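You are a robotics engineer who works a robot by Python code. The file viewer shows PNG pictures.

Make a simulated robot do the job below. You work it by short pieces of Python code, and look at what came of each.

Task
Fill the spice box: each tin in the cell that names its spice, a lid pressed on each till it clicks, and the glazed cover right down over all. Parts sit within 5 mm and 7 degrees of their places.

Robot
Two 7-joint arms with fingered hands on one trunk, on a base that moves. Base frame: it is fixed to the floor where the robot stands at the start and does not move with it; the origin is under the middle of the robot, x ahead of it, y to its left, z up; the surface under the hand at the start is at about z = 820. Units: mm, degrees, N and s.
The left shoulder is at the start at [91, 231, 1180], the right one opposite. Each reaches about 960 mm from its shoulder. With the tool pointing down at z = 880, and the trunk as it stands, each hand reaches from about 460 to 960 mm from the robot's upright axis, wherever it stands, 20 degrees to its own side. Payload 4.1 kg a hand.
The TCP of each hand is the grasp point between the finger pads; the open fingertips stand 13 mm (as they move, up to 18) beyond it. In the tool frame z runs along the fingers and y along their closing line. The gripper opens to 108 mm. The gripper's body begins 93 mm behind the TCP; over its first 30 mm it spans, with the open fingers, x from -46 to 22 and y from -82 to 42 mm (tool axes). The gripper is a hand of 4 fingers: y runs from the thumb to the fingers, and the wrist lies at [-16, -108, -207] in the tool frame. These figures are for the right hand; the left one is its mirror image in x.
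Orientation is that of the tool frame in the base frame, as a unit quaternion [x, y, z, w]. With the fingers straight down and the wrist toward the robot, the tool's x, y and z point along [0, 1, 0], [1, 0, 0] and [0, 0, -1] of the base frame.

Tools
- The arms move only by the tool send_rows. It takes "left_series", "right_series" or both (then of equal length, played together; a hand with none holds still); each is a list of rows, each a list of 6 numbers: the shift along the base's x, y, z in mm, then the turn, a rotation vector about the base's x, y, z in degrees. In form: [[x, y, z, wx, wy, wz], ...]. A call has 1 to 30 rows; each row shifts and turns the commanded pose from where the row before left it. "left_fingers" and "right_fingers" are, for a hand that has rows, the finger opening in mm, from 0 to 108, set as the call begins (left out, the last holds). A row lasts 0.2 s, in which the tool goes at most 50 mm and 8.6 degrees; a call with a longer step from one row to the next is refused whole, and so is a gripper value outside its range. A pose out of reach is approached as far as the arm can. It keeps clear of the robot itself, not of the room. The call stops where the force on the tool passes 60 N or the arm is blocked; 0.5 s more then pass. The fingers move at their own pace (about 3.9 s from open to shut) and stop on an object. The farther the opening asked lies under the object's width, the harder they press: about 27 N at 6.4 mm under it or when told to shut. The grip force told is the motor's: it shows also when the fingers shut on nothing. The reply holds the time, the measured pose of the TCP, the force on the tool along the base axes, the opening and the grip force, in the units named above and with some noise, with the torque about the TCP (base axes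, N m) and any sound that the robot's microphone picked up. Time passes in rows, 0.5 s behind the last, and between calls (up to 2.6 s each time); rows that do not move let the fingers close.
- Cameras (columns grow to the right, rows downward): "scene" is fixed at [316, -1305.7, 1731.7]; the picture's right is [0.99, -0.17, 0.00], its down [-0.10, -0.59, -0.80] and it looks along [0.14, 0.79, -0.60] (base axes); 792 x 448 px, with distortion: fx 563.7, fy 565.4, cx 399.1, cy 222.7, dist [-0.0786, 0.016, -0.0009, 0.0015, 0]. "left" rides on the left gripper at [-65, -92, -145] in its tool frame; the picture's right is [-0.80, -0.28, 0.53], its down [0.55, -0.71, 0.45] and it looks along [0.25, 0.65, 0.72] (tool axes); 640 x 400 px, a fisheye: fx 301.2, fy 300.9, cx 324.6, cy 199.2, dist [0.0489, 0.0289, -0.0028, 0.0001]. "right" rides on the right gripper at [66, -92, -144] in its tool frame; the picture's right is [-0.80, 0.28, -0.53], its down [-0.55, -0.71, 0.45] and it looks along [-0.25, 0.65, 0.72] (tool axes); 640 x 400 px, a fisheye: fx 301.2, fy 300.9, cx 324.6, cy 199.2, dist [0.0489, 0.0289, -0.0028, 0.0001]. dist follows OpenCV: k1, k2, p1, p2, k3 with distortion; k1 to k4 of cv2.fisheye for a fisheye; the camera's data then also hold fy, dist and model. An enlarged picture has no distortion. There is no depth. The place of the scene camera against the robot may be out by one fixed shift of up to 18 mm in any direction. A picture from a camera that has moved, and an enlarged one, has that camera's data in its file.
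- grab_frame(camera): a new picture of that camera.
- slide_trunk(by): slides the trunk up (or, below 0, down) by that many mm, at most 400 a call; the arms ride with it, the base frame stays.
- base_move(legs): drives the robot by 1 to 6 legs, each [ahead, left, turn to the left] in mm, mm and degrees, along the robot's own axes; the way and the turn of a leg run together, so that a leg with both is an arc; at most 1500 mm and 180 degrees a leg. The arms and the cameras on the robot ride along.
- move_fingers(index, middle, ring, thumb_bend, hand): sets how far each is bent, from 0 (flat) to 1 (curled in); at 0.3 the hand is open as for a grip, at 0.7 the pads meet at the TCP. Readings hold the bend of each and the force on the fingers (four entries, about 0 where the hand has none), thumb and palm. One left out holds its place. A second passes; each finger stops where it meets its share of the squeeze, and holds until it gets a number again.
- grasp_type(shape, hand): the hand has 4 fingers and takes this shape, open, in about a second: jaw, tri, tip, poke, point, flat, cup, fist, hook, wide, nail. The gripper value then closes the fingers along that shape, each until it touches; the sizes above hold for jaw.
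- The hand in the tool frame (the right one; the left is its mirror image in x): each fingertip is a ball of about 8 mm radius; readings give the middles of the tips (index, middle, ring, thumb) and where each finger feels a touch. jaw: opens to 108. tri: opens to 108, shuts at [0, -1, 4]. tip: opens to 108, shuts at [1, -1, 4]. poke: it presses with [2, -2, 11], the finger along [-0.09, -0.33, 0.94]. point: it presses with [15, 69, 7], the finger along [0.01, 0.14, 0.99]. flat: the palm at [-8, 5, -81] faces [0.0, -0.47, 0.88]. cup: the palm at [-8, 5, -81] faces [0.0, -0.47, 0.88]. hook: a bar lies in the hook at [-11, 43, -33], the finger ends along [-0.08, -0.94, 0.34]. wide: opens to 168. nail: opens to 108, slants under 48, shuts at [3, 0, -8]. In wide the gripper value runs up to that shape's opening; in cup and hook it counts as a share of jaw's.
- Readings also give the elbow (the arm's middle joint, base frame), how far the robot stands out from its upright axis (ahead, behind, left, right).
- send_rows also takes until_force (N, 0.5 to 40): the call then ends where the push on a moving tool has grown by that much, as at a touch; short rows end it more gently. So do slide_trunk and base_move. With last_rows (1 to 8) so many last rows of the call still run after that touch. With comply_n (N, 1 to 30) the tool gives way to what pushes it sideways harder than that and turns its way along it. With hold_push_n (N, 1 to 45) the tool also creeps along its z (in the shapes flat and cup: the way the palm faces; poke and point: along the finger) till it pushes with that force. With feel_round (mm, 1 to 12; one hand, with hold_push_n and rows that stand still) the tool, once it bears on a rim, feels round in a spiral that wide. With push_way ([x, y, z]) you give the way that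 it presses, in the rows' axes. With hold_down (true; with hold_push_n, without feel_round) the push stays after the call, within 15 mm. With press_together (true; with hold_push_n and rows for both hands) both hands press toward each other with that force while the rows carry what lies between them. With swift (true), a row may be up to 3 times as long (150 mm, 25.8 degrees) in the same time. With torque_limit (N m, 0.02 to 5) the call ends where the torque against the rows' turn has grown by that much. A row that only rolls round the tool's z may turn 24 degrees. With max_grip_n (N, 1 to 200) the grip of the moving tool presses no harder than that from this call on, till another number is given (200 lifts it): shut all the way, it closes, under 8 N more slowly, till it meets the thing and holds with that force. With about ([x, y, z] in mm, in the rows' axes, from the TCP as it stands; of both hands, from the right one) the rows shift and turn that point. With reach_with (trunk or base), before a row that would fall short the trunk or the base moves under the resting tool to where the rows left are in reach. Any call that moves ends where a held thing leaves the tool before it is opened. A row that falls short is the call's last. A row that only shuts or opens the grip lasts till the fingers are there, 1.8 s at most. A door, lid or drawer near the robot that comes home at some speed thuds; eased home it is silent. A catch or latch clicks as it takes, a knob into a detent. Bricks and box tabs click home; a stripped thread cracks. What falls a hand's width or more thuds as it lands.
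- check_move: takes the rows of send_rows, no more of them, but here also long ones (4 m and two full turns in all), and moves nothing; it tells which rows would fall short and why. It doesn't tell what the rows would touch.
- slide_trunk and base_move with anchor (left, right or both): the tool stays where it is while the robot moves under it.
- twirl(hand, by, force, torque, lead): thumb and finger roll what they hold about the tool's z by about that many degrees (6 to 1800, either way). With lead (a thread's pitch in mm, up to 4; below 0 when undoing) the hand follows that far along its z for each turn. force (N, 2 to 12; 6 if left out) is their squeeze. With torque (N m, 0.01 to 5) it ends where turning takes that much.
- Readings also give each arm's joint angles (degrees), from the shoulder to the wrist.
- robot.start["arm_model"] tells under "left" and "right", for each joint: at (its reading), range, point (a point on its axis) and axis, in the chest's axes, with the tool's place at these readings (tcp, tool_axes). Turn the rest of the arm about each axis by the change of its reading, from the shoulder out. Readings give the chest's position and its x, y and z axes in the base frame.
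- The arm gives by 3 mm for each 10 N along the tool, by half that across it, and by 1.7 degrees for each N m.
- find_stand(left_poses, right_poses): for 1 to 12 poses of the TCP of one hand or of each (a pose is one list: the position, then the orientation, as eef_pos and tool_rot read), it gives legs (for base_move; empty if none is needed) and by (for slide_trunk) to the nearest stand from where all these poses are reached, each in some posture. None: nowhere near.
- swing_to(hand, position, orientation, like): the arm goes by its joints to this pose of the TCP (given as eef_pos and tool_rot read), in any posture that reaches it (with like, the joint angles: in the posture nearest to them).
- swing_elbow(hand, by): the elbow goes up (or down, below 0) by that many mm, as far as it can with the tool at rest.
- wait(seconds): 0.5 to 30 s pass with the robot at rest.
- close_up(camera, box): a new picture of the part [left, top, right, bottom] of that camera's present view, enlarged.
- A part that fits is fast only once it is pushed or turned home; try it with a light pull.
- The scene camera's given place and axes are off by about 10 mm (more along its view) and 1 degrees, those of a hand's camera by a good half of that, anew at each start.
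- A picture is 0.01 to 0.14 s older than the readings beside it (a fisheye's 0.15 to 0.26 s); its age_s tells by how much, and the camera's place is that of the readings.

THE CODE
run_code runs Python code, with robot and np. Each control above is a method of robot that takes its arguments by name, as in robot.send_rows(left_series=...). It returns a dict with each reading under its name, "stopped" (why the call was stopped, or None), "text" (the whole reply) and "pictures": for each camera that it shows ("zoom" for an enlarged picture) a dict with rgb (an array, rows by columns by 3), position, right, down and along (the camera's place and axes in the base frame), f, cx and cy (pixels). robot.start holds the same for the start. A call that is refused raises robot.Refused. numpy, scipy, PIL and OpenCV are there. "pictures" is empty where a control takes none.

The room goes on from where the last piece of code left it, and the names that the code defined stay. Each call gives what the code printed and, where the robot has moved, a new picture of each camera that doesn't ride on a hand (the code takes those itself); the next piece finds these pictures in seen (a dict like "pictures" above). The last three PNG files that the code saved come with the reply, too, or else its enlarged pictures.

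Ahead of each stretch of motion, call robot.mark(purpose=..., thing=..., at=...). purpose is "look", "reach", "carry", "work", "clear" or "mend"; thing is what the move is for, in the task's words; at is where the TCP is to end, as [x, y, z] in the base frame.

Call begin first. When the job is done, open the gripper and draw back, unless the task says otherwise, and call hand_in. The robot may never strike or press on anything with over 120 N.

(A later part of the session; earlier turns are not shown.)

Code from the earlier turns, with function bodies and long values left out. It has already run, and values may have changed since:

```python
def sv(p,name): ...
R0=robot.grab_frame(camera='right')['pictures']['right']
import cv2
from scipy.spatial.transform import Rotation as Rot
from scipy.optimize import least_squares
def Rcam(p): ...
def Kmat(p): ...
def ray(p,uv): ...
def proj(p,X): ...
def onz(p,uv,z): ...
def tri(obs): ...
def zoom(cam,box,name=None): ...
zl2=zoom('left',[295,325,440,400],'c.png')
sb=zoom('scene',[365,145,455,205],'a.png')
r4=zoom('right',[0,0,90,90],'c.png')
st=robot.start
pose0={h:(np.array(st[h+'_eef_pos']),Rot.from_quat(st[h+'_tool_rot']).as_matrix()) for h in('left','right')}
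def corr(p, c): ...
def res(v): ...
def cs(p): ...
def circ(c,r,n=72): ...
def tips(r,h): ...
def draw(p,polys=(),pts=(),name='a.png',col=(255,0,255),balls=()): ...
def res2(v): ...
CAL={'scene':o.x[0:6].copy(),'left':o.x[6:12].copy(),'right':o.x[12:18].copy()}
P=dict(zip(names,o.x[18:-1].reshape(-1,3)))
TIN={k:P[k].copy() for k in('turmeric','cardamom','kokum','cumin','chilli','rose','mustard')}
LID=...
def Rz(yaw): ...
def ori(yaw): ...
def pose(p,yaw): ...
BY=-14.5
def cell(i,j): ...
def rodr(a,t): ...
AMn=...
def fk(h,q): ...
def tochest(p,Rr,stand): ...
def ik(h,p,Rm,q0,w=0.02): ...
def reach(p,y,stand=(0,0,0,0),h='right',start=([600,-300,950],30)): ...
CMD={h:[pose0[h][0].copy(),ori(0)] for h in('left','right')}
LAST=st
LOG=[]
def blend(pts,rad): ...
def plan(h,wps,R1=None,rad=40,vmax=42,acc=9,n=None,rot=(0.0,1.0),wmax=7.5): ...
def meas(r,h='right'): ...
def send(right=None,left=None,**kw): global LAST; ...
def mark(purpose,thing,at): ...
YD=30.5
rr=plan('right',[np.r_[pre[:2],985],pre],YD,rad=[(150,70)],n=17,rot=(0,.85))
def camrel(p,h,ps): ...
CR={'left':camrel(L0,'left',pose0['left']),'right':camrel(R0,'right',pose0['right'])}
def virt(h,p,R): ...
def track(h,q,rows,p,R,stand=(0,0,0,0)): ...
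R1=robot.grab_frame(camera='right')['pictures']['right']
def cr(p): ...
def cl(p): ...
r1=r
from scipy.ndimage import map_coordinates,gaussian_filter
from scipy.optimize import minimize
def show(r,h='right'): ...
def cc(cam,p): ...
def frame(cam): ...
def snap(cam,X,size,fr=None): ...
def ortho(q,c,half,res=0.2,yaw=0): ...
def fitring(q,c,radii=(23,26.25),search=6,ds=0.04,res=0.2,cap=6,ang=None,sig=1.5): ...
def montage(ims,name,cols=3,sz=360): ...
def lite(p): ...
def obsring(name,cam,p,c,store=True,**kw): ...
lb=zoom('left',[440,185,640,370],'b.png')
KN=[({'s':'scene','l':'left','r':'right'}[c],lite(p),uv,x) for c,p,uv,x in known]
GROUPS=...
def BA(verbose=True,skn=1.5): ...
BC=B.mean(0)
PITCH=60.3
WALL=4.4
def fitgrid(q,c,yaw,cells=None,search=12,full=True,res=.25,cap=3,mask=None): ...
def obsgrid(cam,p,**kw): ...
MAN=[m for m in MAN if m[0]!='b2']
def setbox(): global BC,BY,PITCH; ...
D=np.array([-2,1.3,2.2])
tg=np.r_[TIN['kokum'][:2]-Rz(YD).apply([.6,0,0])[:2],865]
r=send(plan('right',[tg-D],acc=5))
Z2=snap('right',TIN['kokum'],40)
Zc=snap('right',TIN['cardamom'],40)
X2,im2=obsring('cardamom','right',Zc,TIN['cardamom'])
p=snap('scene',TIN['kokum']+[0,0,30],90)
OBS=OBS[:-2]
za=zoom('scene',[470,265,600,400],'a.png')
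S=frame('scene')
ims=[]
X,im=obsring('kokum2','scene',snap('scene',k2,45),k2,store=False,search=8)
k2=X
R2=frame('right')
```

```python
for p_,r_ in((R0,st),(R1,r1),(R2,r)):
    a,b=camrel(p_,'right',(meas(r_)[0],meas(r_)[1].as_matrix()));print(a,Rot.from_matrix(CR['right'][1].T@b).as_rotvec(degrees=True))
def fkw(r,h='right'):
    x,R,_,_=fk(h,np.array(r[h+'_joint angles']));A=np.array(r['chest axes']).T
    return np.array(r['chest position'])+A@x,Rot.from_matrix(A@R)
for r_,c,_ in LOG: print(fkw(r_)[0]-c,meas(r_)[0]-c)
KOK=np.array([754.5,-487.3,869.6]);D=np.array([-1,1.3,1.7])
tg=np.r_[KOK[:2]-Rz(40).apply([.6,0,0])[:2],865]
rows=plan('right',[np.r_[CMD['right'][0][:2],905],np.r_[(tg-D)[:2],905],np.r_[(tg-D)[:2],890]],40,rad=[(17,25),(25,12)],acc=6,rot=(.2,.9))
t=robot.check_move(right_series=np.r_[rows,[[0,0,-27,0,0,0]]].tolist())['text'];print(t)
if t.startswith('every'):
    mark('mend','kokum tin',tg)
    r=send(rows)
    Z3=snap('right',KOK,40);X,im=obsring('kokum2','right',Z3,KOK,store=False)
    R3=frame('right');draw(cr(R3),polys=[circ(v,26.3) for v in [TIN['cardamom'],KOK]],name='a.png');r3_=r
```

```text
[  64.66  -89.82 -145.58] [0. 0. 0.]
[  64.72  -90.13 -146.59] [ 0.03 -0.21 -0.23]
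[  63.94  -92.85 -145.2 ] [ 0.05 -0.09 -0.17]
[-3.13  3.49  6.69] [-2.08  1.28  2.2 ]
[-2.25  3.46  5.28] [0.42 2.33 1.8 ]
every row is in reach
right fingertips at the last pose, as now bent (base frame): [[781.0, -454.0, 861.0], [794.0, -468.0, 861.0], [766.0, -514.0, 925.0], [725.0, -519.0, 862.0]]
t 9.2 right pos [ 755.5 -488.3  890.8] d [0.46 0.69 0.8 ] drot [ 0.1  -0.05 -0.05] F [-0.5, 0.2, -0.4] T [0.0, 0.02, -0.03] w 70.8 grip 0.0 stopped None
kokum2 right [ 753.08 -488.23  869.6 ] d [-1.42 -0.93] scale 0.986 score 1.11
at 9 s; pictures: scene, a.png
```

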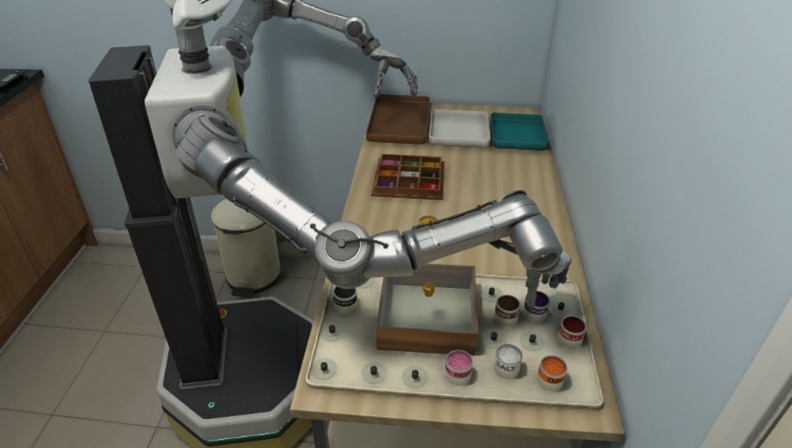

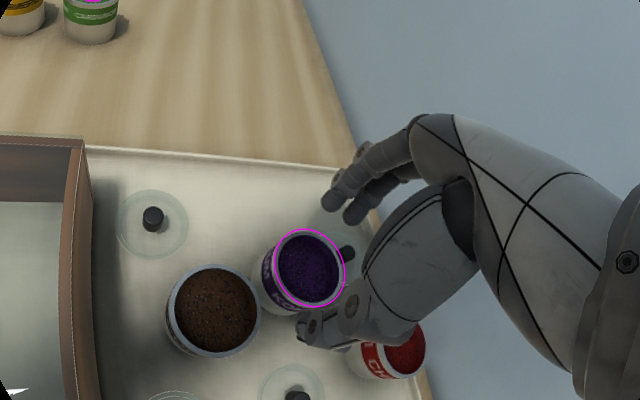

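```python
VIEWS=[(lite(R0),st,pose0['right'][0].copy(),ori(0))]+[(lite(p_),)+l for p_,l in zip((R1,R2,R3),LOG)]
def view():
    p=frame('right');VIEWS.append((lite(p),)+LOG[-1]);return p
def stats():
    out=[]
    for p,r_,c,R in VIEWS:
        out.append(np.r_[meas(r_)[0]-c,p['position']-c-R.apply([66,-92,-144]),(meas(r_)[1]*R.inv()).as_rotvec(degrees=True),Rot.from_matrix(Rcam(p)@(R.as_matrix()@CR['right'][1]).T).as_rotvec(degrees=True)])
    return np.array(out)
P['kokum2']=KOK.copy();GROUPS[1].append('kokum2')
obsring('kokum2','scene',za,KOK);obsring('kokum2','right',Z3,KOK);obsring('cumin','right',snap('right',TIN['cumin'],38),TIN['cumin'])
obsring('cardamom','right',Zc,TIN['cardamom'],search=10)
mark('reach','kokum tin',tg)
r=send(plan('right',[CMD['right'][0]+[-.8,.3,-26]],acc=5));view()
Z4=snap('right',KOK,40);X,s_,sco,im=fitring(cr(Z4),KOK);print(X,s_,sco)
if sco>.6 and np.linalg.norm(X-KOK)<5:
    obsring('kokum2','right',Z4,KOK);obsring('cumin','right',snap('right',TIN['cumin'],38),TIN['cumin'])
    r=send(np.zeros((1,6)),right_fingers=0,max_grip_n=15);print(r['right_fingertips'],r['right_finger forces'])
    Z5=snap('right',KOK,45);X,s_,sco,im2=fitring(cr(Z5),KOK);print(X,s_,sco,Z5['position'],Z4['position'])
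    montage([im,im2],'a.png');draw(cr(Z5),balls=tips(r,'right'),name='b.png')
    p=snap('scene',KOK+[0,0,20],80);sv(p,'c.png')
print(stats())
```

```text
kokum2 scene [ 754.52 -487.23  869.6 ] d [0.02 0.07] scale 0.996 score 0.91
kokum2 right [ 753.08 -488.23  869.6 ] d [-1.42 -0.93] scale 0.986 score 1.11
cumin right [ 686.97 -489.21  869.59] d [ 0.03 -0.81] scale 0.987 score 1.23
cardamom right [ 652.33 -195.45  865.9 ] d [ 0.32 -6.23] scale 0.985 score 0.96
t 10.7 right pos [ 754.1 -487.7  865.1] d [-0.14  0.99  1.1 ] drot [-0.06  0.15 -0.16] F [0.0, 0.9, -1.0] T [-0.02, -0.03, 0.0] w 70.8 grip 0.1 stopped None
[ 754.02 -488.52  869.6 ] 0.9954332455447805 0.879134541123377
kokum2 right [ 754.02 -488.52  869.6 ] d [-0.48 -1.22] scale 0.995 score 0.88
cumin right [ 687.08 -489.69  869.59] d [ 0.14 -1.29] scale 1.001 score 1.20
t 12.6 right pos [ 754.3 -487.8  865. ] d [0.06 0.89 1.  ] drot [-0.06  0.15 -0.16] F [-0.5, -0.5, -0.2] T [-0.04, 0.02, -0.03] w 44.6 grip 15.4 stopped None
    {'left_mean force': [-0.29, 0.14, 0.02], 'right_mean force': [0.17, -0.13, -0.02], 'right_touch': [[7.1, 23.5, 4.2], [-7.8, 23.7, 4.0], None, [-2.6, -26.0, 4.4]]}
[[9.4, 27.3, 3.6], [-10.2, 29.5, 4.1], [-27.0, -7.8, -64.9], [-2.8, -31.7, 2.6]] [6.7, 7.2, 0.0, 0.0, 13.8, 0.1]
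[ 751.81 -489.82  869.6 ] 1.001500184974263 0.7731299238309547 [ 642.4 -496.4 1011.6] [ 642.  -496.4 1011.7]
[[ 0.    0.    0.    2.2  -1.8   1.8   0.08  0.08  0.16  0.08  0.08  0.16]
 [-2.08  1.28  2.2   0.29  0.71  4.9   0.16  0.04  0.01  0.09  0.18  0.28]
 [ 0.42  2.33  1.8   0.99 -0.04  3.2   0.06  0.1   0.01  0.    0.13  0.2 ]
 [ 0.46  0.69  0.8   2.16  1.26  3.1   0.1  -0.05 -0.05 -0.06  0.1   0.08]
 [-0.14  0.99  1.1   0.66  0.86  3.7  -0.06  0.15 -0.16 -0.02  0.21  0.07]]
at 13 s; pictures: scene, a.png, b.png, c.png
```

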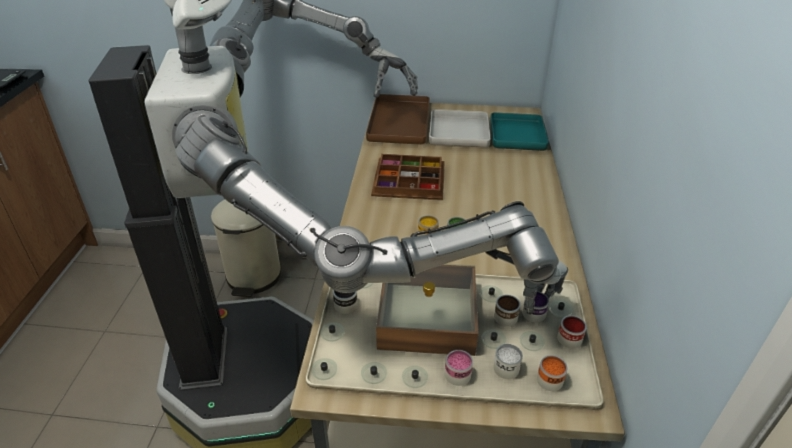

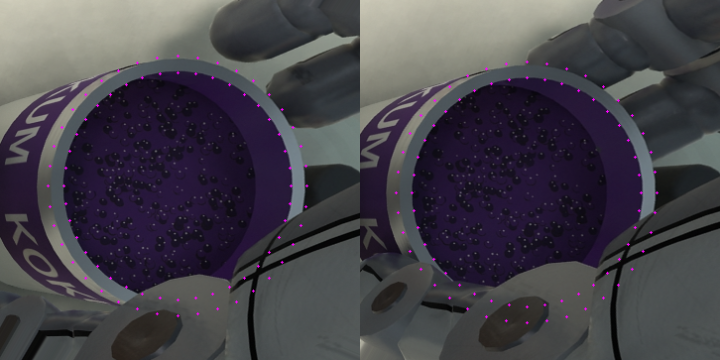

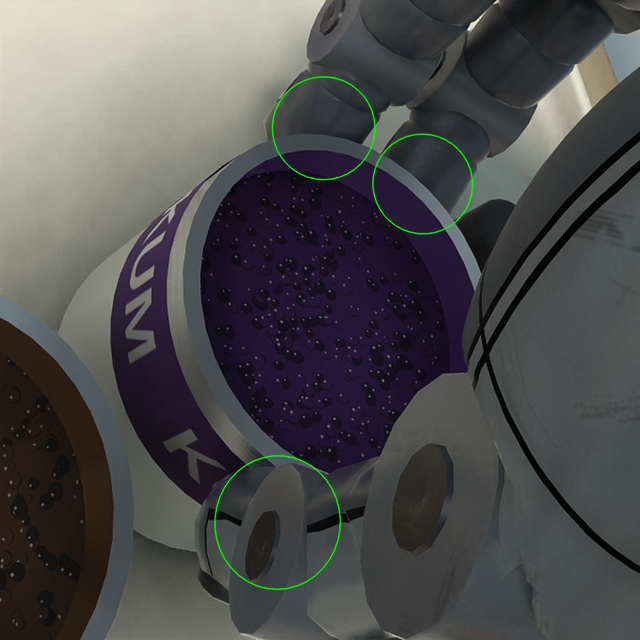

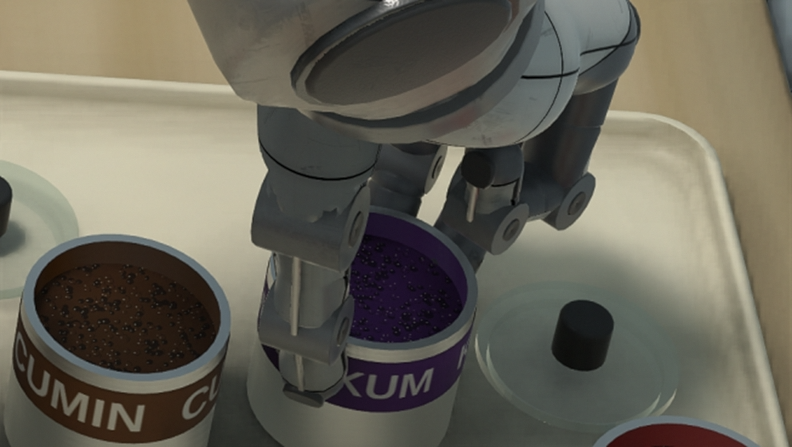

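```python
D=np.array([-.3,1.3,1.5]);YD=BY+45
CELL={'kokum':(0,0),'cumin':(1,0),'chilli':(2,0),'dal':(0,1),'salt':(1,1),'mustard':(2,1),'rose':(0,2),'cardamom':(1,2),'turmeric':(2,2)}
OFF=np.array([0,-1.7,-4.5]) # rim centre in the tool frame
tg=np.r_[cell(0,0)-ori(YD).apply(OFF)[:2],899]-D
c=CMD['right'][0]
rows=plan('right',[np.r_[c[:2],950],np.r_[tg[:2],950],tg],YD,rad=[(45,70),(90,40)],rot=(.15,.8))
t=robot.check_move(right_series=rows.tolist())['text'];print(len(rows),t.split('\n')[0])
if t.startswith('every'):
    mark('carry','kokum tin',np.r_[tg[:2],869])
    r=send(rows);R5=view();print(r['right_joint angles'],r['chest position'],r['right_touch'])
    T5=CMD['right'][0]+D+ori(YD).apply(OFF)
    draw(cr(R5),polys=[circ(T5,26.25),circ(T5-[0,0,44],26.25)]+[circ([*cell(i,j),BC[2]],28) for i in range(3) for j in range(3)],name='a.png')
    lz=snap('left',T5-[0,0,30],60);draw(cl(lz),polys=[circ(T5,26.25),circ(T5-[0,0,44],26.25),circ([*cell(0,0),BC[2]],28.2)],name='b.png')
    sz=snap('scene',T5-[0,0,30],70);draw(cs(sz),polys=[circ(T5,26.25),circ(T5-[0,0,44],26.25),circ([*cell(0,0),BC[2]],28.2)],name='c.png')
```

```text
22 every row is in reach
t 18.2 right pos [507.5  59.7 897.1] d [-1.33  1.21 -0.4 ] drot [0.06 0.1  0.19] F [-0.4, 0.3, -0.3] T [0.02, 0.0, 0.01] w 43.4 grip 15.1 stopped None
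    {'right_touch': [[6.3, 23.7, 4.1], [-7.8, 23.6, 4.3], None, [-2.4, -25.6, 4.7]]}
[54.0, 24.7, -61.4, 128.7, 30.9, -96.7, 63.7] [4.2, 2.8, 1152.9] [[6.3, 23.7, 4.1], [-7.8, 23.6, 4.3], None, [-2.4, -25.6, 4.7]]
at 18 s; pictures: scene, a.png, b.png, c.png
```

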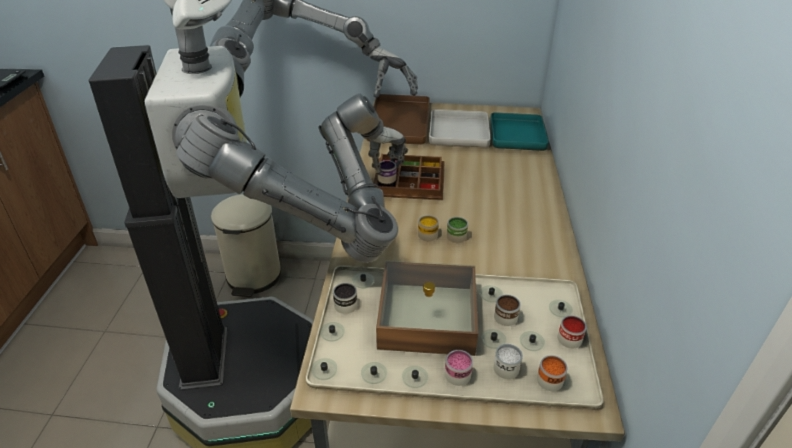

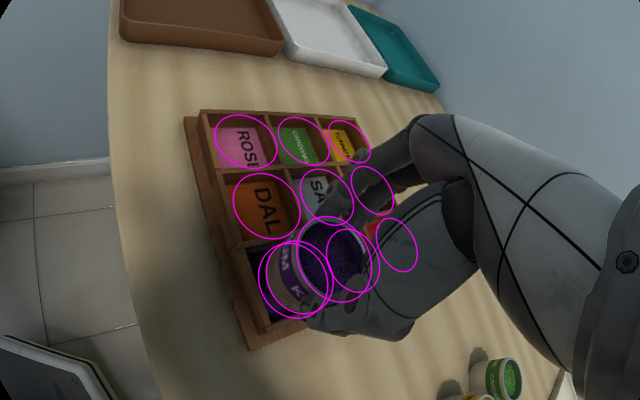

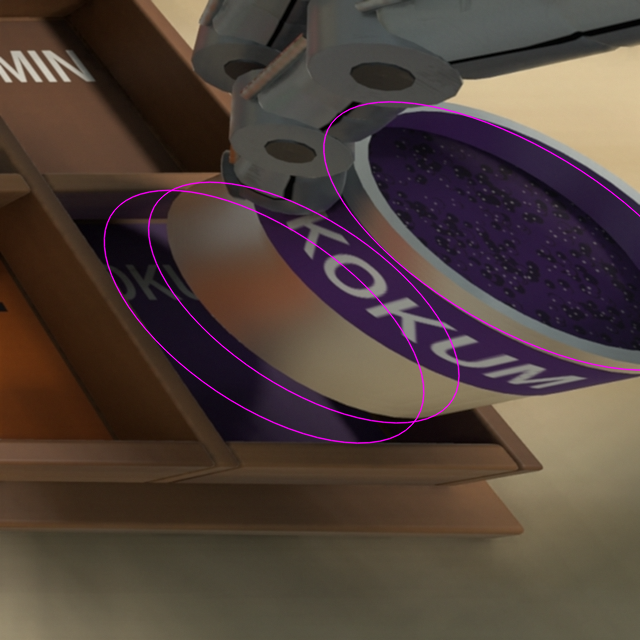

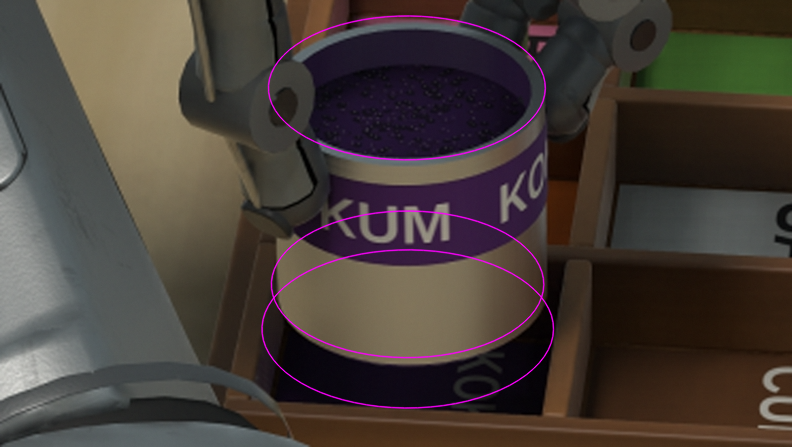

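```python
print(r['right_elbow'])
import inspect
rb=zoom('right',[185,100,400,350]);lb2=zoom('left',[440,185,640,370]);rz=snap('right',T5,40)
ims=[obsgrid('right',rb,cells=[(0,1),(0,2),(1,2),(2,2),(1,1),(0,0)],search=4),obsgrid('left',lb2,cells=[(0,1),(0,2),(1,2),(2,2),(1,1),(2,1),(2,0),(1,0)],search=4)]
P['h1']=T5.copy()
for cam,p in(('right',rz),('left',lz),('scene',sz)): ims.append(obsring('h1',cam,p,T5)[1])
montage(ims,'a.png',3,500)
def BA(verbose=True,skn=2.0):
    A=OBS+MAN;nm=sorted({o[0] for o in A});cams=['scene','left','right']
    views=list(dict.fromkeys((o[1],tuple(o[2]['position'])) for o in A if o[1]!='scene'))
    ci=np.array([cams.index(o[1]) for o in A]);ni=np.array([nm.index(o[0]) for o in A])
    vi=np.array([views.index((o[1],tuple(o[2]['position']))) if o[1]!='scene' else len(views) for o in A])
    Rm=np.array([Rcam(o[2]) for o in A]);Pm=np.array([o[2]['position'] for o in A]);dc=np.array([Rcam(o[2]).T@ray(o[2],o[3])[0] for o in A])
    dist=np.array([o[4] or 0 for o in A]);hd=dist>0;man=np.arange(len(A))>=len(OBS)
    kc=np.array([cams.index(k[0]) for k in KN]);kR=np.array([Rcam(k[1]) for k in KN]);kP=np.array([k[1]['position'] for k in KN]);kd=np.array([Rcam(k[1]).T@ray(k[1],k[2])[0] for k in KN]);kX=np.array([k[3] for k in KN])
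    X0=np.array([P.get(n,TIN.get(n)) for n in nm]);nv=len(views)
    def f(v,full=False):
        C=v[:18].reshape(3,6);X=v[20:20+3*len(nm)].reshape(-1,3);V=np.r_[v[20+3*len(nm):].reshape(-1,6),np.zeros((1,6))]
        o=Pm+np.einsum('nij,nj->ni',Rm,C[ci,:3])+V[vi,:3]
        d=Rot.from_rotvec(V[vi,3:],degrees=True).apply(np.einsum('nij,nj->ni',Rm,Rot.from_rotvec(C[ci,3:],degrees=True).apply(dc)))
        D=X[ni]-o;L=np.linalg.norm(D,axis=1);e=D-d*(D*d).sum(1)[:,None];sg=np.where(man,1.2,0.2+np.where(ci==0,.0002,.0005)*L)
        ed=np.where(hd,L/np.maximum(dist*v[19],1)-1,0)
        if full: return e,ed
        ko=kP+np.einsum('nij,nj->ni',kR,C[kc,:3]);kdd=np.einsum('nij,nj->ni',kR,Rot.from_rotvec(C[kc,3:],degrees=True).apply(kd))
        r=[(e/sg[:,None]).ravel(),ed/.005,(np.cross(kX+[0,0,v[18]]-ko,kdd)/skn).ravel(),[v[18]/2],(C/np.array([[12]*3+[1]*3,[5]*3+[.6]*3,[5]*3+[.6]*3])).ravel(),(V[:-1]/([.8]*3+[.1]*3)).ravel()]
        for g in GROUPS:
            z=np.array([X[nm.index(k),2] for k in g if k in nm])
            if len(z)>1:r.append((z-z.mean())/.2)
        return np.concatenate(r)
    o=least_squares(f,np.r_[CAL['scene'],CAL['left'],CAL['right'],1,1,X0.ravel(),np.zeros(6*nv)],loss='soft_l1',f_scale=2,x_scale='jac')
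    sd=np.sqrt(np.diag(np.linalg.pinv(o.jac.T@o.jac)))
    for k,c in enumerate(cams): CAL[c]=o.x[6*k:6*k+6].copy();print(c,CAL[c],'+-',sd[6*k:6*k+6])
    print('cost',o.cost,'tipz',o.x[18],'scale',o.x[19],sd[19])
    for k,n in enumerate(nm):
        P[n]=o.x[20+3*k:23+3*k].copy()
        if verbose: print(n,P[n],sd[20+3*k:23+3*k])
    if verbose:
        for v_,x in zip(views,o.x[20+3*len(nm):].reshape(-1,6)): print(v_[0],np.array(v_[1]),x)
        e,ed=f(o.x,True)
        for a,x,y in zip(A,e,ed):
            if np.linalg.norm(x)>.8 or abs(y)>.008: print('  res',a[0],a[1],x,round(y,3))
    return o
MAN=[m for m in MAN if m[0] not in('b3','bp3')]
o=BA();setbox();print(P['h1'][:2]-cell(0,0),P['h1']-CMD['right'][0])
```

```text
[406.0, -320.4, 966.0]
grid [-3.26  2.57 -2.11  0.22 -0.02  0.21 -0.   -0.32] score 1.3707589760864152
grid [ 0.07 -0.34 -0.24  0.04 -0.1   0.    0.11 -0.09] score 1.5174774117251009
h1 right [505.61  59.11 903.5 ] d [-1.45  0.18] scale 0.997 score 0.80
h1 left [506.02  53.66 903.5 ] d [-1.05 -5.27] scale 1.014 score 0.77
h1 scene [506.93  56.66 903.5 ] d [-0.13 -2.27] scale 1.009 score 0.73
scene [-17.71  -6.27  -0.26  -0.08   0.34  -0.41] +- [2.41 2.54 2.89 0.1  0.1  0.1 ]
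left [-1.15 -4.27  8.21 -0.17 -0.65 -0.15] +- [1.57 1.5  2.17 0.21 0.26 0.15]
right [-2.58 -0.35 -0.35 -0.45  0.08  0.13] +- [1.18 1.17 1.54 0.13 0.12 0.1 ]
cost 34.13379609885692 tipz 1.7646262712100673 scale 1.0047963109421667 0.002370894137060108
c1 [ 442.9  -335.99  893.82] [1.21 1.54 2.16]
c2 [ 639.71 -385.11  893.81] [1.48 1.42 2.16]
c3 [ 590.93 -578.97  893.81] [1.41 1.37 2.16]
c4 [ 393.78 -531.56  893.84] [1.27 1.42 2.16]
cardamom [ 652.53 -189.15  867.06] [0.9  0.92 2.01]
chilli [ 802.77 -572.4   870.79] [1.21 1.08 1.95]
ck [ 517.33 -457.39  917.91] [1.43 1.49 2.68]
cumin [ 687.4  -489.14  870.81] [0.99 0.9  1.95]
dal [ 720.08 -667.29  870.79] [1.22 1.24 1.95]
g00 [507.99  61.54 849.37] [0.98 1.07 1.78]
g02 [538.64 178.71 849.32] [0.98 1.05 1.78]
g20 [625.36  31.11 849.3 ] [1.05 1.13 1.78]
g22 [656.25 148.19 849.32] [1.06 1.09 1.78]
h1 [506.86  57.81 904.93] [0.96 1.05 1.8 ]
k1 [ 815.6  -488.08  844.9 ] [1.51 1.28 2.1 ]
k2 [ 718.06 -567.69  844.89] [1.53 1.38 2.1 ]
k3 [ 675.76 -417.36  844.89] [1.32 1.42 2.1 ]
k4 [ 457.45 -616.05  844.89] [1.31 1.41 2.1 ]
kokum [ 756.75 -422.85  870.83] [1.05 0.9  1.95]
kokum2 [ 754.96 -488.16  870.78] [1.08 0.94 1.95]
mustard [ 343.02 -394.9   870.78] [0.94 1.04 1.95]
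rose [ 543.16 -622.75  870.79] [1.   1.07 1.95]
salt [ 643.41 -624.45  870.8 ] [1.09 1.17 1.95]
turmeric [ 579.92 -170.11  867.06] [0.88 0.96 2.02]
left [ 578.  -128.8 1291.6] [-0.03 -0.56  0.47 -0.09 -0.01 -0.03]
right [ 314.7 -475.1 1229.4] [-0.67  0.12  0.43  0.02  0.05  0.03]
right [ 644.1 -411.6 1053.9] [ 0.64 -0.36 -2.02 -0.03  0.   -0.05]
left [ 495.2  376.4 1143.4] [-0.12 -0.23 -0.48  0.04  0.03  0.02]
right [ 644.3 -496.3 1037.1] [-0.03  0.04  0.76  0.   -0.02  0.01]
right [ 645.7 -413.8 1010. ] [-0.07  0.92  0.89  0.09  0.    0.01]
right [ 642.  -496.4 1011.7] [ 0.17  0.42 -0.79  0.01  0.    0.  ]
right [ 397.1   69.9 1044.5] [-0.07 -0.9   0.06 -0.04 -0.03 -0.05]
left [ 495.3  376.  1142.8] [ 0.11  0.46 -0.22  0.06  0.01  0.02]
  res turmeric scene [-0.   -0.08 -0.11] -0.008
  res mustard scene [ 0.3  -0.04 -0.02] -0.008
  res kokum right [-0.01  0.04 -0.01] 0.009
  res chilli right [-0.01 -0.06  0.04] 0.01
  res c2 scene [-0.72 -0.14 -0.44] 0.0
  res c2 right [0.72 0.14 0.74] 0.0
  res c4 scene [-0.1  -0.68 -0.63] 0.0
box [582.06 104.89 849.33] -14.630532644143251 60.62063057747568
[-1.23 -3.73] [-1.97 -0.68  7.43]
at 18 s; pictures: a.png
```

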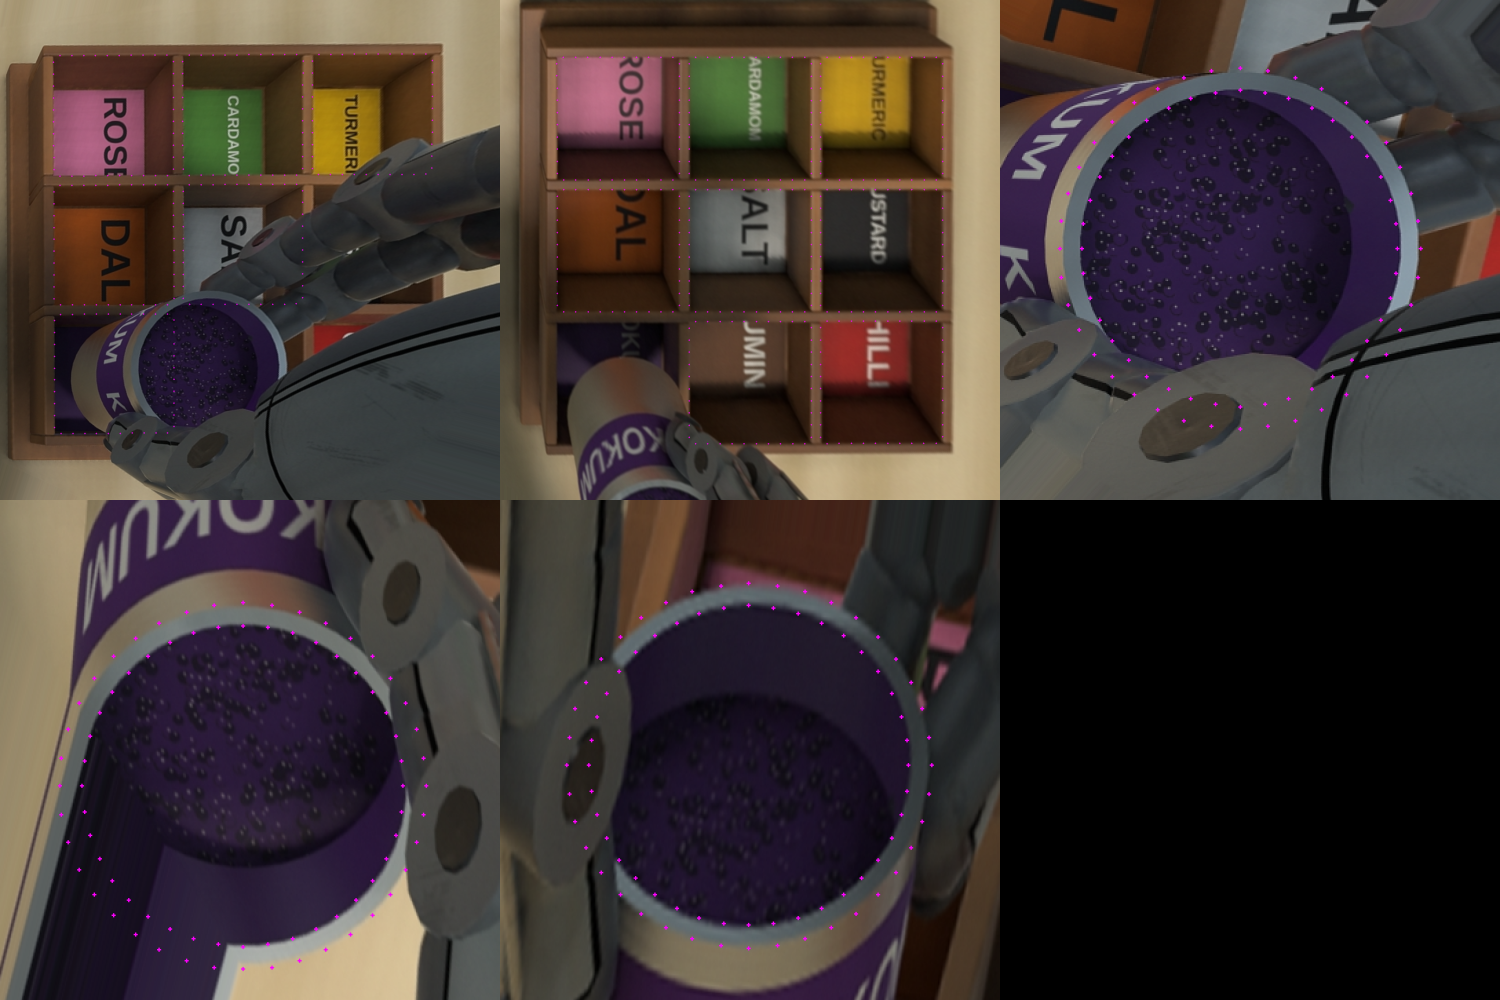

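```python
def sim(q,rows,p,R,chest=None,h='right',W=None,nullf=None):
    q=np.array(q,float);out=[];ch=np.array(LAST['chest position']) if chest is None else chest
    for x in rows:
        for s_ in range(2):
            p=p+x[:3]/2;R=Rot.from_rotvec(x[3:]/2,degrees=True)*R
            for it in range(3):
                xx,RR,pts,axs=fk(h,q);e=np.r_[(p-ch-xx)/300,Rot.from_matrix(R.as_matrix()@RR.T).as_rotvec()]
                J=np.r_[np.cross(axs,xx-pts).T/300,axs.T];Ji=J.T@np.linalg.inv(J@J.T+1e-4*np.eye(6))
                dq=Ji@e
                if nullf is not None and it==0: dq+=(np.eye(7)-Ji@J)@nullf(q)
                q=q+np.degrees(dq)
        out.append(np.r_[q,fk(h,q)[2][3]+ch])
    return np.array(out)
a,b=LOG[-2],LOG[-1]
s_=sim(a[0]['right_joint angles'],rows,a[1],a[2]);print(a[0]['right_joint angles'],a[0]['right_elbow']);print(s_[::3]);print(s_[-1]);print(b[0]['right_joint angles'],b[0]['right_elbow'])
s_=sim(st['right_joint angles'],rr,pose0['right'][0],ori(0));print(s_[-1]);print(LOG[0][0]['right_joint angles'],LOG[0][0]['right_elbow'])
p=zoom('scene',[310,180,470,300]);E=np.array(r['right_elbow'])
draw(cs(p),polys=[circ(E,60)],pts=[E,E-[0,0,60]],name='a.png')
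ims=[]
for cam,p_ in(('right',rz),('left',lz),('scene',sz)):
    p_=snap(cam,P['h1']-[0,0,30],50)
    ims.append(draw(cc(cam,p_),polys=[circ(P['h1'],26.35),circ(P['h1']-[0,0,44],26.35)],name=None))
montage(ims,'b.png',3,640)
```

```text
[49.3, 55.7, -27.3, 61.8, 85.3, -69.7, -37.4] [338.5, -507.8, 1056.8]
[[  50.59   54.91  -27.46   58.46   85.84  -70.33  -39.7   346.27 -496.65 1060.49]
 [  52.87   58.32  -26.79   64.38   86.4   -74.42  -33.75  342.49 -508.31 1084.75]
 [  45.17   61.98  -26.91   93.38   80.02  -71.49   -8.19  305.92 -532.99 1067.53]
 [  43.16   59.52  -30.4   112.93   68.02  -73.     15.17  306.58 -525.25 1046.78]
 [  46.01   51.56  -37.21  125.47   55.3   -81.1    35.39  339.19 -485.4  1021.46]
 [  51.74   39.04  -46.83  131.41   44.34  -92.57   52.39  387.22 -409.12 1000.01]
 [  55.74   26.26  -56.61  130.31   35.9   -99.19   62.45  414.74 -323.6   982.65]
 [  53.03   24.94  -61.    128.31   30.6   -96.3    62.72  403.78 -319.41  962.25]]
[  53.03   24.94  -61.    128.31   30.6   -96.3    62.72  403.78 -319.41  962.25]
[54.0, 24.7, -61.4, 128.7, 30.9, -96.7, 63.7] [406.0, -320.4, 966.0]
[  48.87   57.81  -31.99   77.22   77.32  -65.66  -12.02  331.91 -510.54 1062.26]
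[48.1, 57.6, -30.0, 79.4, 75.7, -67.1, -10.6] [329.2, -518.5, 1056.8]
at 18 s; pictures: a.png, b.png
```

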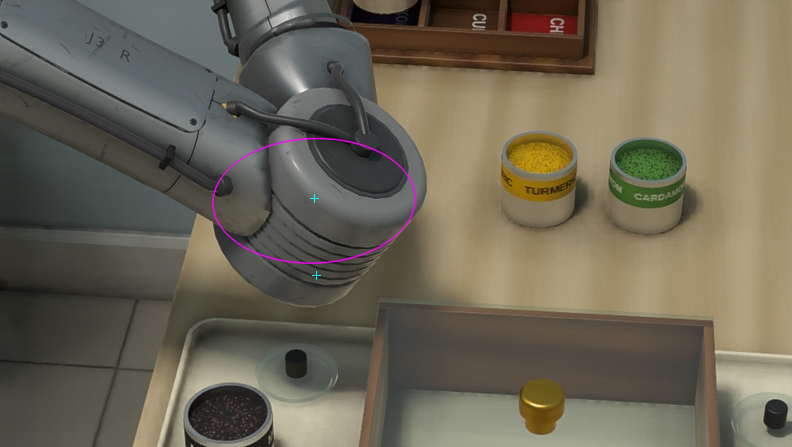

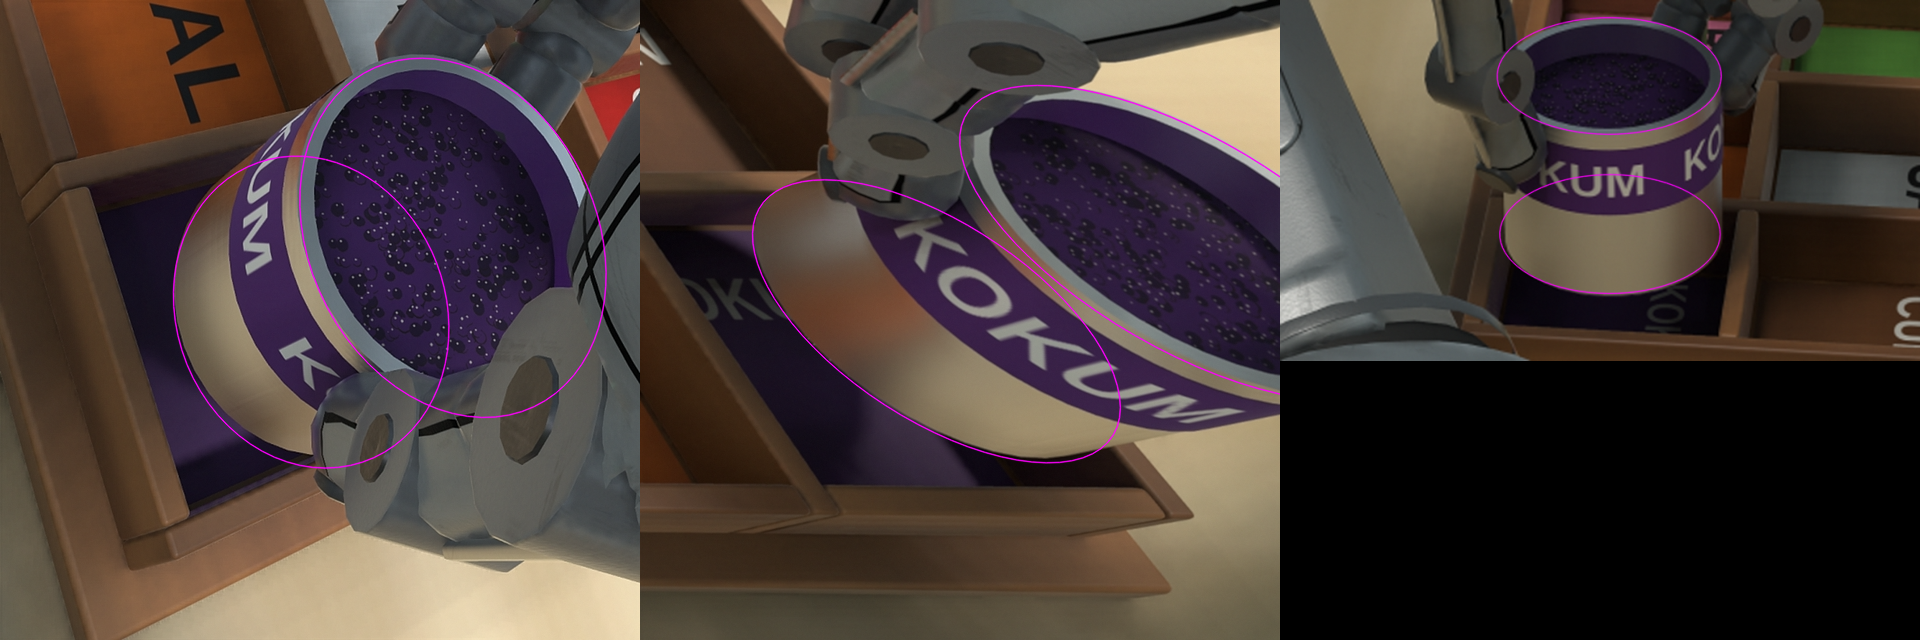

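```python
def swing(q,by):
    q=np.array(q,float);x0,R0_,pts,_=fk('right',q);z0=pts[3][2]
    for k in range(400):
        xx,RR,pts,axs=fk('right',q)
        if abs(pts[3][2]-z0)>=abs(by):break
        J=np.r_[np.cross(axs,xx-pts).T/300,axs.T];n=np.linalg.svd(J)[2][-1]
        n*=np.sign(np.cross(axs[:3],pts[3]-pts[:3])[:,2]@n[:3])*np.sign(by)
        q=q+np.degrees(n*.01+np.linalg.pinv(J)@np.r_[(x0-xx)/300,Rot.from_matrix(R0_@RR.T).as_rotvec()])
    return q
rng=AMn['right']['rng']
def simseq(q,seq):
    keep=list(CMD['right'])
    for nm_,p,y in seq:
        c,R=CMD['right'];rows=plan('right',[np.r_[c[:2],945],np.r_[p[:2],945],p],y,rad=[(45,70),(70,45)],rot=(.1,.85))
        s_=sim(q,rows,c,R);q=s_[-1,:7];mg=np.minimum(s_[:,:7]-rng[:,0],rng[:,1]-s_[:,:7]).min(0)
        print('%9s'%nm_,np.round(q),'elbow',np.round(s_[-1,7:]),'minz %d'%s_[:,9].min(),'margin %d j%d'%(mg.min(),mg.argmin()+1))
        CMD['right']=[np.array(p,float),ori(y)]
    CMD['right']=keep;return q
TY={'cumin':30,'chilli':5,'dal':5,'salt':20,'mustard':75,'rose':-10,'cardamom':30,'turmeric':30}
seq=[]
for n in TY: seq+=[(n,np.r_[TIN[n][:2],864],TY[n]),('cell',np.r_[cell(*CELL[n]),867],YD)]
LY={'k1':20,'k2':30,'k3':60,'k5':60,'k4':-10,'k6':20,'k7':50,'k8':70,'k9':80}
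for n,ce in zip(LY,CELL.values()): seq+=[(n,np.r_[LID[n][:2],843],LY[n]),('cell',np.r_[cell(*ce),890],YD)]
seq+=[('cover',np.r_[P['ck'][:2],912],30),('box',np.r_[BC[:2],916],30)]
q=simseq(swing(r['right_joint angles'],110),seq)
```

```text
cumin [ 56.  78. -66.  86. 102. -41. -17.] elbow [ 269. -570. 1158.] minz 1080 margin 9 j4
     cell [ 68.  36. -79. 120.  36. -73.  73.] elbow [ 439. -361. 1071.] minz 1070 margin 16 j4
   chilli [ 65.  58. -63.  42.  95. -47. -12.] elbow [ 376. -482. 1120.] minz 1074 margin 19 j4
     cell [ 70.  37. -78. 111.  41. -65.  66.] elbow [ 441. -365. 1084.] minz 1083 margin 28 j4
      dal [ 58.  70. -63.  49. 105. -46. -21.] elbow [ 311. -543. 1134.] minz 1087 margin 24 j4
     cell [ 73.  26. -83. 119.  35. -78.  83.] elbow [ 459. -289. 1074.] minz 1073 margin 12 j4
     salt [ 54.  85. -68.  75. 116. -40. -30.] elbow [ 233. -587. 1177.] minz 1077 margin 9 j4
     cell [ 74.  29. -82. 112.  38. -71.  76.] elbow [ 459. -303. 1086.] minz 1086 margin 16 j4
  mustard [ 62. 114. -90. 137. 127. -34. -67.] elbow [  79. -595. 1285.] minz 1089 margin -6 j4
     cell [ 75.  30. -81. 103.  43. -64.  68.] elbow [ 460. -307. 1094.] minz 1094 margin -3 j4
     rose [ 46. 103. -80. 106.  57. -23.  55.] elbow [ 133. -606. 1236.] minz 1097 margin 12 j4
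     cell [ 77.  18. -84. 109.  38. -76.  83.] elbow [ 466. -231. 1085.] minz 1084 margin 2 j4
 cardamom [ 63.  64. -76. 115.  51. -48.  48.] elbow [ 346. -514. 1125.] minz 1088 margin 20 j4
     cell [ 77.  20. -82. 102.  41. -69.  76.] elbow [ 467. -244. 1090.] minz 1089 margin 24 j4
 turmeric [ 59.  67. -76. 128.  41. -53.  58.] elbow [ 325. -531. 1120.] minz 1093 margin 12 j4
     cell [ 77.  21. -81.  92.  45. -63.  67.] elbow [ 468. -246. 1095.] minz 1094 margin 13 j4
       k1 [ 65.  54. -65.  46. 100. -47. -23.] elbow [ 390. -465. 1112.] minz 1098 margin 39 j4
     cell [ 72.  35. -82. 129.  36. -79.  83.] elbow [ 449. -347. 1091.] minz 1091 margin 12 j4
       k2 [ 59.  70. -65.  58. 116. -49. -42.] elbow [ 314. -541. 1135.] minz 1095 margin 9 j4
     cell [ 74.  38. -82. 122.  40. -71.  77.] elbow [ 447. -362. 1111.] minz 1110 margin 17 j4
       k3 [ 62.  72. -70.  80. 121. -51. -53.] elbow [ 309. -546. 1152.] minz 1114 margin 17 j4
     cell [ 77.  40. -84. 113.  45. -62.  71.] elbow [ 449. -365. 1134.] minz 1134 margin 25 j4
       k5 [ 59.  76. -70.  63. 133. -63. -74.] elbow [ 288. -559. 1157.] minz 1138 margin 23 j4
     cell [ 80.  28. -87. 121.  39. -75.  87.] elbow [ 469. -288. 1125.] minz 1124 margin 10 j4
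       k4 [  54.  111. -104.  112.   18.  -11.   90.] elbow [  88. -601. 1268.] minz 1129 margin -5 j4
     cell [ 80.  30. -85. 113.  42. -69.  79.] elbow [ 466. -303. 1126.] minz 1125 margin 0 j4
       k6 [  64.  119. -104.  118.  126.  -14.  -40.] elbow [  46. -590. 1292.] minz 1129 margin -4 j4
     cell [ 77.  30. -80. 104.  45. -65.  68.] elbow [ 463. -308. 1111.] minz 1111 margin 0 j4
       k7 [  76.  126. -116.  116.  147.  -38.  -88.] elbow [  -4. -581. 1290.] minz 1114 margin -6 j4
     cell [ 77.  18. -81. 110.  39. -78.  81.] elbow [ 467. -231. 1088.] minz 1088 margin -14 j4
       k8 [ 63. 119. -99. 128. 140. -37. -87.] elbow [  46. -589. 1295.] minz 1091 margin -12 j4
     cell [ 76.  20. -78. 103.  42. -73.  73.] elbow [ 466. -244. 1087.] minz 1087 margin -9 j4
       k9 [ 53. 100. -78. 138. 109. -33. -48.] elbow [ 153. -603. 1235.] minz 1090 margin -2 j4
     cell [ 77.  21. -78.  94.  46. -66.  65.] elbow [ 468. -247. 1097.] minz 1097 margin 0 j4
    cover [ 52. 105. -73. 124.  90. -27.   4.] elbow [ 127. -601. 1258.] minz 1100 margin 10 j4
      box [ 76.  29. -76. 114.  43. -76.  74.] elbow [ 462. -303. 1102.] minz 1101 margin 6 j4
at 18 s; pictures: none, as the robot has not moved
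```

```python
c=CMD['right'][0].copy();tg=c+[1.0,3.7,0]
mark('carry','kokum tin',np.r_[tg[:2],868])
r=robot.swing_elbow(hand='right',by=90);LAST=r;show(r);print(r['right_elbow'],r['right_joint angles'],r['chest position'])
LOG.append(({k:v for k,v in r.items() if k!='pictures'},CMD['right'][0].copy(),CMD['right'][1]));view()
rb=zoom('right',[185,100,400,350]);rz=snap('right',P['h1'],40);lz=snap('left',P['h1']-[0,0,10],50);lb2=zoom('left',[440,185,640,370])
ims=[obsgrid('right',rb,cells=[(0,1),(0,2),(1,2),(2,2),(1,1),(0,0)],search=4),obsgrid('left',lb2,cells=[(0,1),(0,2),(1,2),(2,2),(1,1),(2,1),(2,0),(1,0)],search=4)]
P['h2']=P['h1'].copy()
for cam,p in(('right',rz),('left',lz)): ims.append(obsring('h2',cam,p,P['h1'])[1])
montage(ims,'a.png',4,400)
o=BA(False);setbox();print(P['h2'],P['h2'][:2]-cell(0,0),P['h1'][:2]-cell(0,0),P['h2']-CMD['right'][0])
```

```text
t 19.3 right pos [507.4  60.  897.3] d [-1.43  1.51 -0.2 ] drot [0.   0.   0.19] F [-0.2, 0.0, -0.4] T [0.01, -0.01, 0.01] w 43.4 grip 14.8 stopped None
    {'right_touch': [[6.8, 24.4, 3.9], [-8.0, 23.6, 4.0], None, [-2.0, -26.7, 4.4]]}
[438.9, -347.5, 1052.6] [66.7, 32.8, -74.3, 129.9, 36.0, -86.0, 77.1] [4.2, 2.7, 1153.0]
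grid [-1.09  1.08 -0.5   0.07 -0.06  0.14  0.22 -0.38] score 1.3854694304798651
grid [ 0.32 -1.39  0.1   0.06  0.04  0.08  0.17 -0.21] score 1.5033470759011363
h2 right [506.84  59.17 904.93] d [-0.02  1.35] scale 1.013 score 0.81
h2 left [506.81  56.71 904.93] d [-0.06 -1.11] scale 1.012 score 0.72
scene [-17.27  -6.19  -1.61  -0.08   0.32  -0.41] +- [2.36 2.47 2.76 0.09 0.1  0.09]
left [-1.08 -4.51  7.81 -0.21 -0.72 -0.13] +- [1.45 1.43 2.07 0.19 0.24 0.14]
right [-2.62 -0.19 -0.39 -0.43  0.13  0.12] +- [1.13 1.15 1.49 0.13 0.12 0.09]
cost 37.3896953049773 tipz 1.8853125302050888 scale 1.0061063282708225 0.0022656725526525104
box [581.89 105.32 849.34] -14.594470873111405 60.549151927799485
[506.83  58.39 905.25] [-1.2 -3.6] [-1.3 -3.8] [-2.   -0.1   7.75]
at 19 s; pictures: scene, a.png
```

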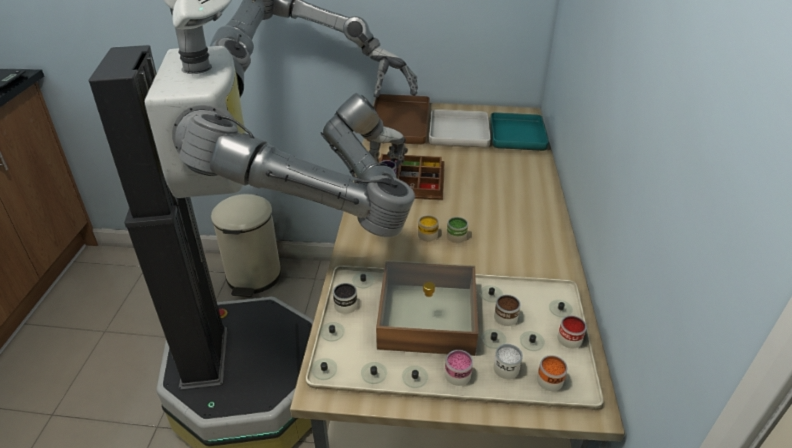

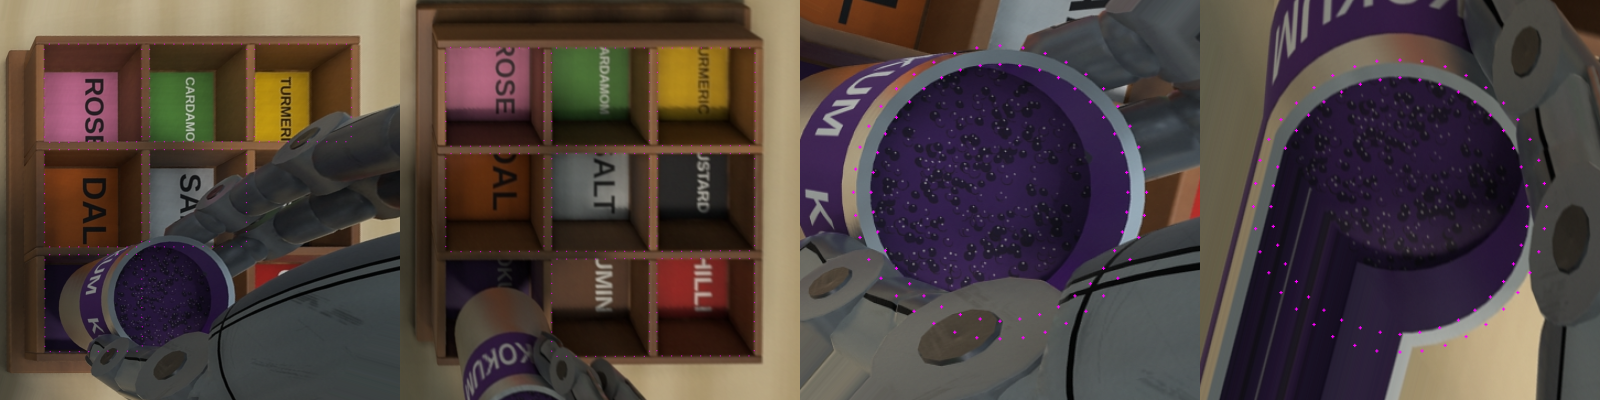

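```python
def down(dx,dy,dz,slow=6,step=4.5,fine=1.5):
    rows=[[dx*.6,dy*.6,-1.5,0,0,0],[dx*.4,dy*.4,-3,0,0,0]];rest=dz-4.5-slow
    if rest>0: n=int(np.ceil(rest/step));rows+=[[0,0,-rest/n,0,0,0]]*n
    else: slow=dz-4.5
    n=int(np.ceil(slow/fine));rows+=[[0,0,-slow/n,0,0,0]]*n
    return np.array(rows,float)
r=send(down(.9,3.6,34,slow=7.5),until_force=3);print(r['text'][:400])
if r['stopped']: CMD['right'][0][2]=meas(r)[0][2]+0.2
LOG[-1]=(LOG[-1][0],CMD['right'][0].copy(),LOG[-1][2]);view()
T=CMD['right'][0]+[-2,-.1,7.75];print(T)
rz=snap('right',T-[0,0,15],50);lz=snap('left',T-[0,0,15],50)
montage([draw(cr(rz),polys=[circ(T,26.35)],name=None),draw(cl(lz),polys=[circ(T,26.35)],name=None)],'a.png',2,640)
```

```text
t 22.1 right pos [509.5  62.7 869.7] d [-0.23  0.61  6.2 ] drot [0.06 0.1  0.19] F [0.2, 1.1, 1.1] T [-0.02, 0.02, 0.01] w 43.4 grip 15.2 stopped stopped in row 12 (right hand): the force on the tool changed by as much as was asked; the commanded pose now lies on the row's line, as far along as the tool got
    {'right_touch': [[7.1, 24.4, 4.5], [-7.9, 23.9, 3.5], None, [-2.0, -26.9, 3.7]], 'stopped in row 12 (right hand)': "the force on the tool changed by as much as was asked; the commanded pose now lies on the row's line, as far along as the tool got"}
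time: 22.1
left_eef_pos: [584.1, 366.7, 980.3]
left_tool_rot: [0.666, 0.7, -0.187, 0.177]
left_force: [-0.1, 0.4, 0.5]
left_ft_torque: [-0.02, 0.02, 0.02]
left_gripper_width: 108.0
left_finger_force: 0.0
left_shape: jaw
left_bend: [0.3, 0.3, 0.3, 0.3]
left_finger forces: [0.1, 0.1, 0.1, 0.1, 0.0, 0.0]
left_fingertips: [[-9.1, 61.3, 3.9], [10.8, 62.0, 4.3], [27.7, 61.8, -0.9], [6.6, -60.7, 1.9]]
le
[507.73  61.99 877.65]
at 22 s; pictures: scene, a.png
```

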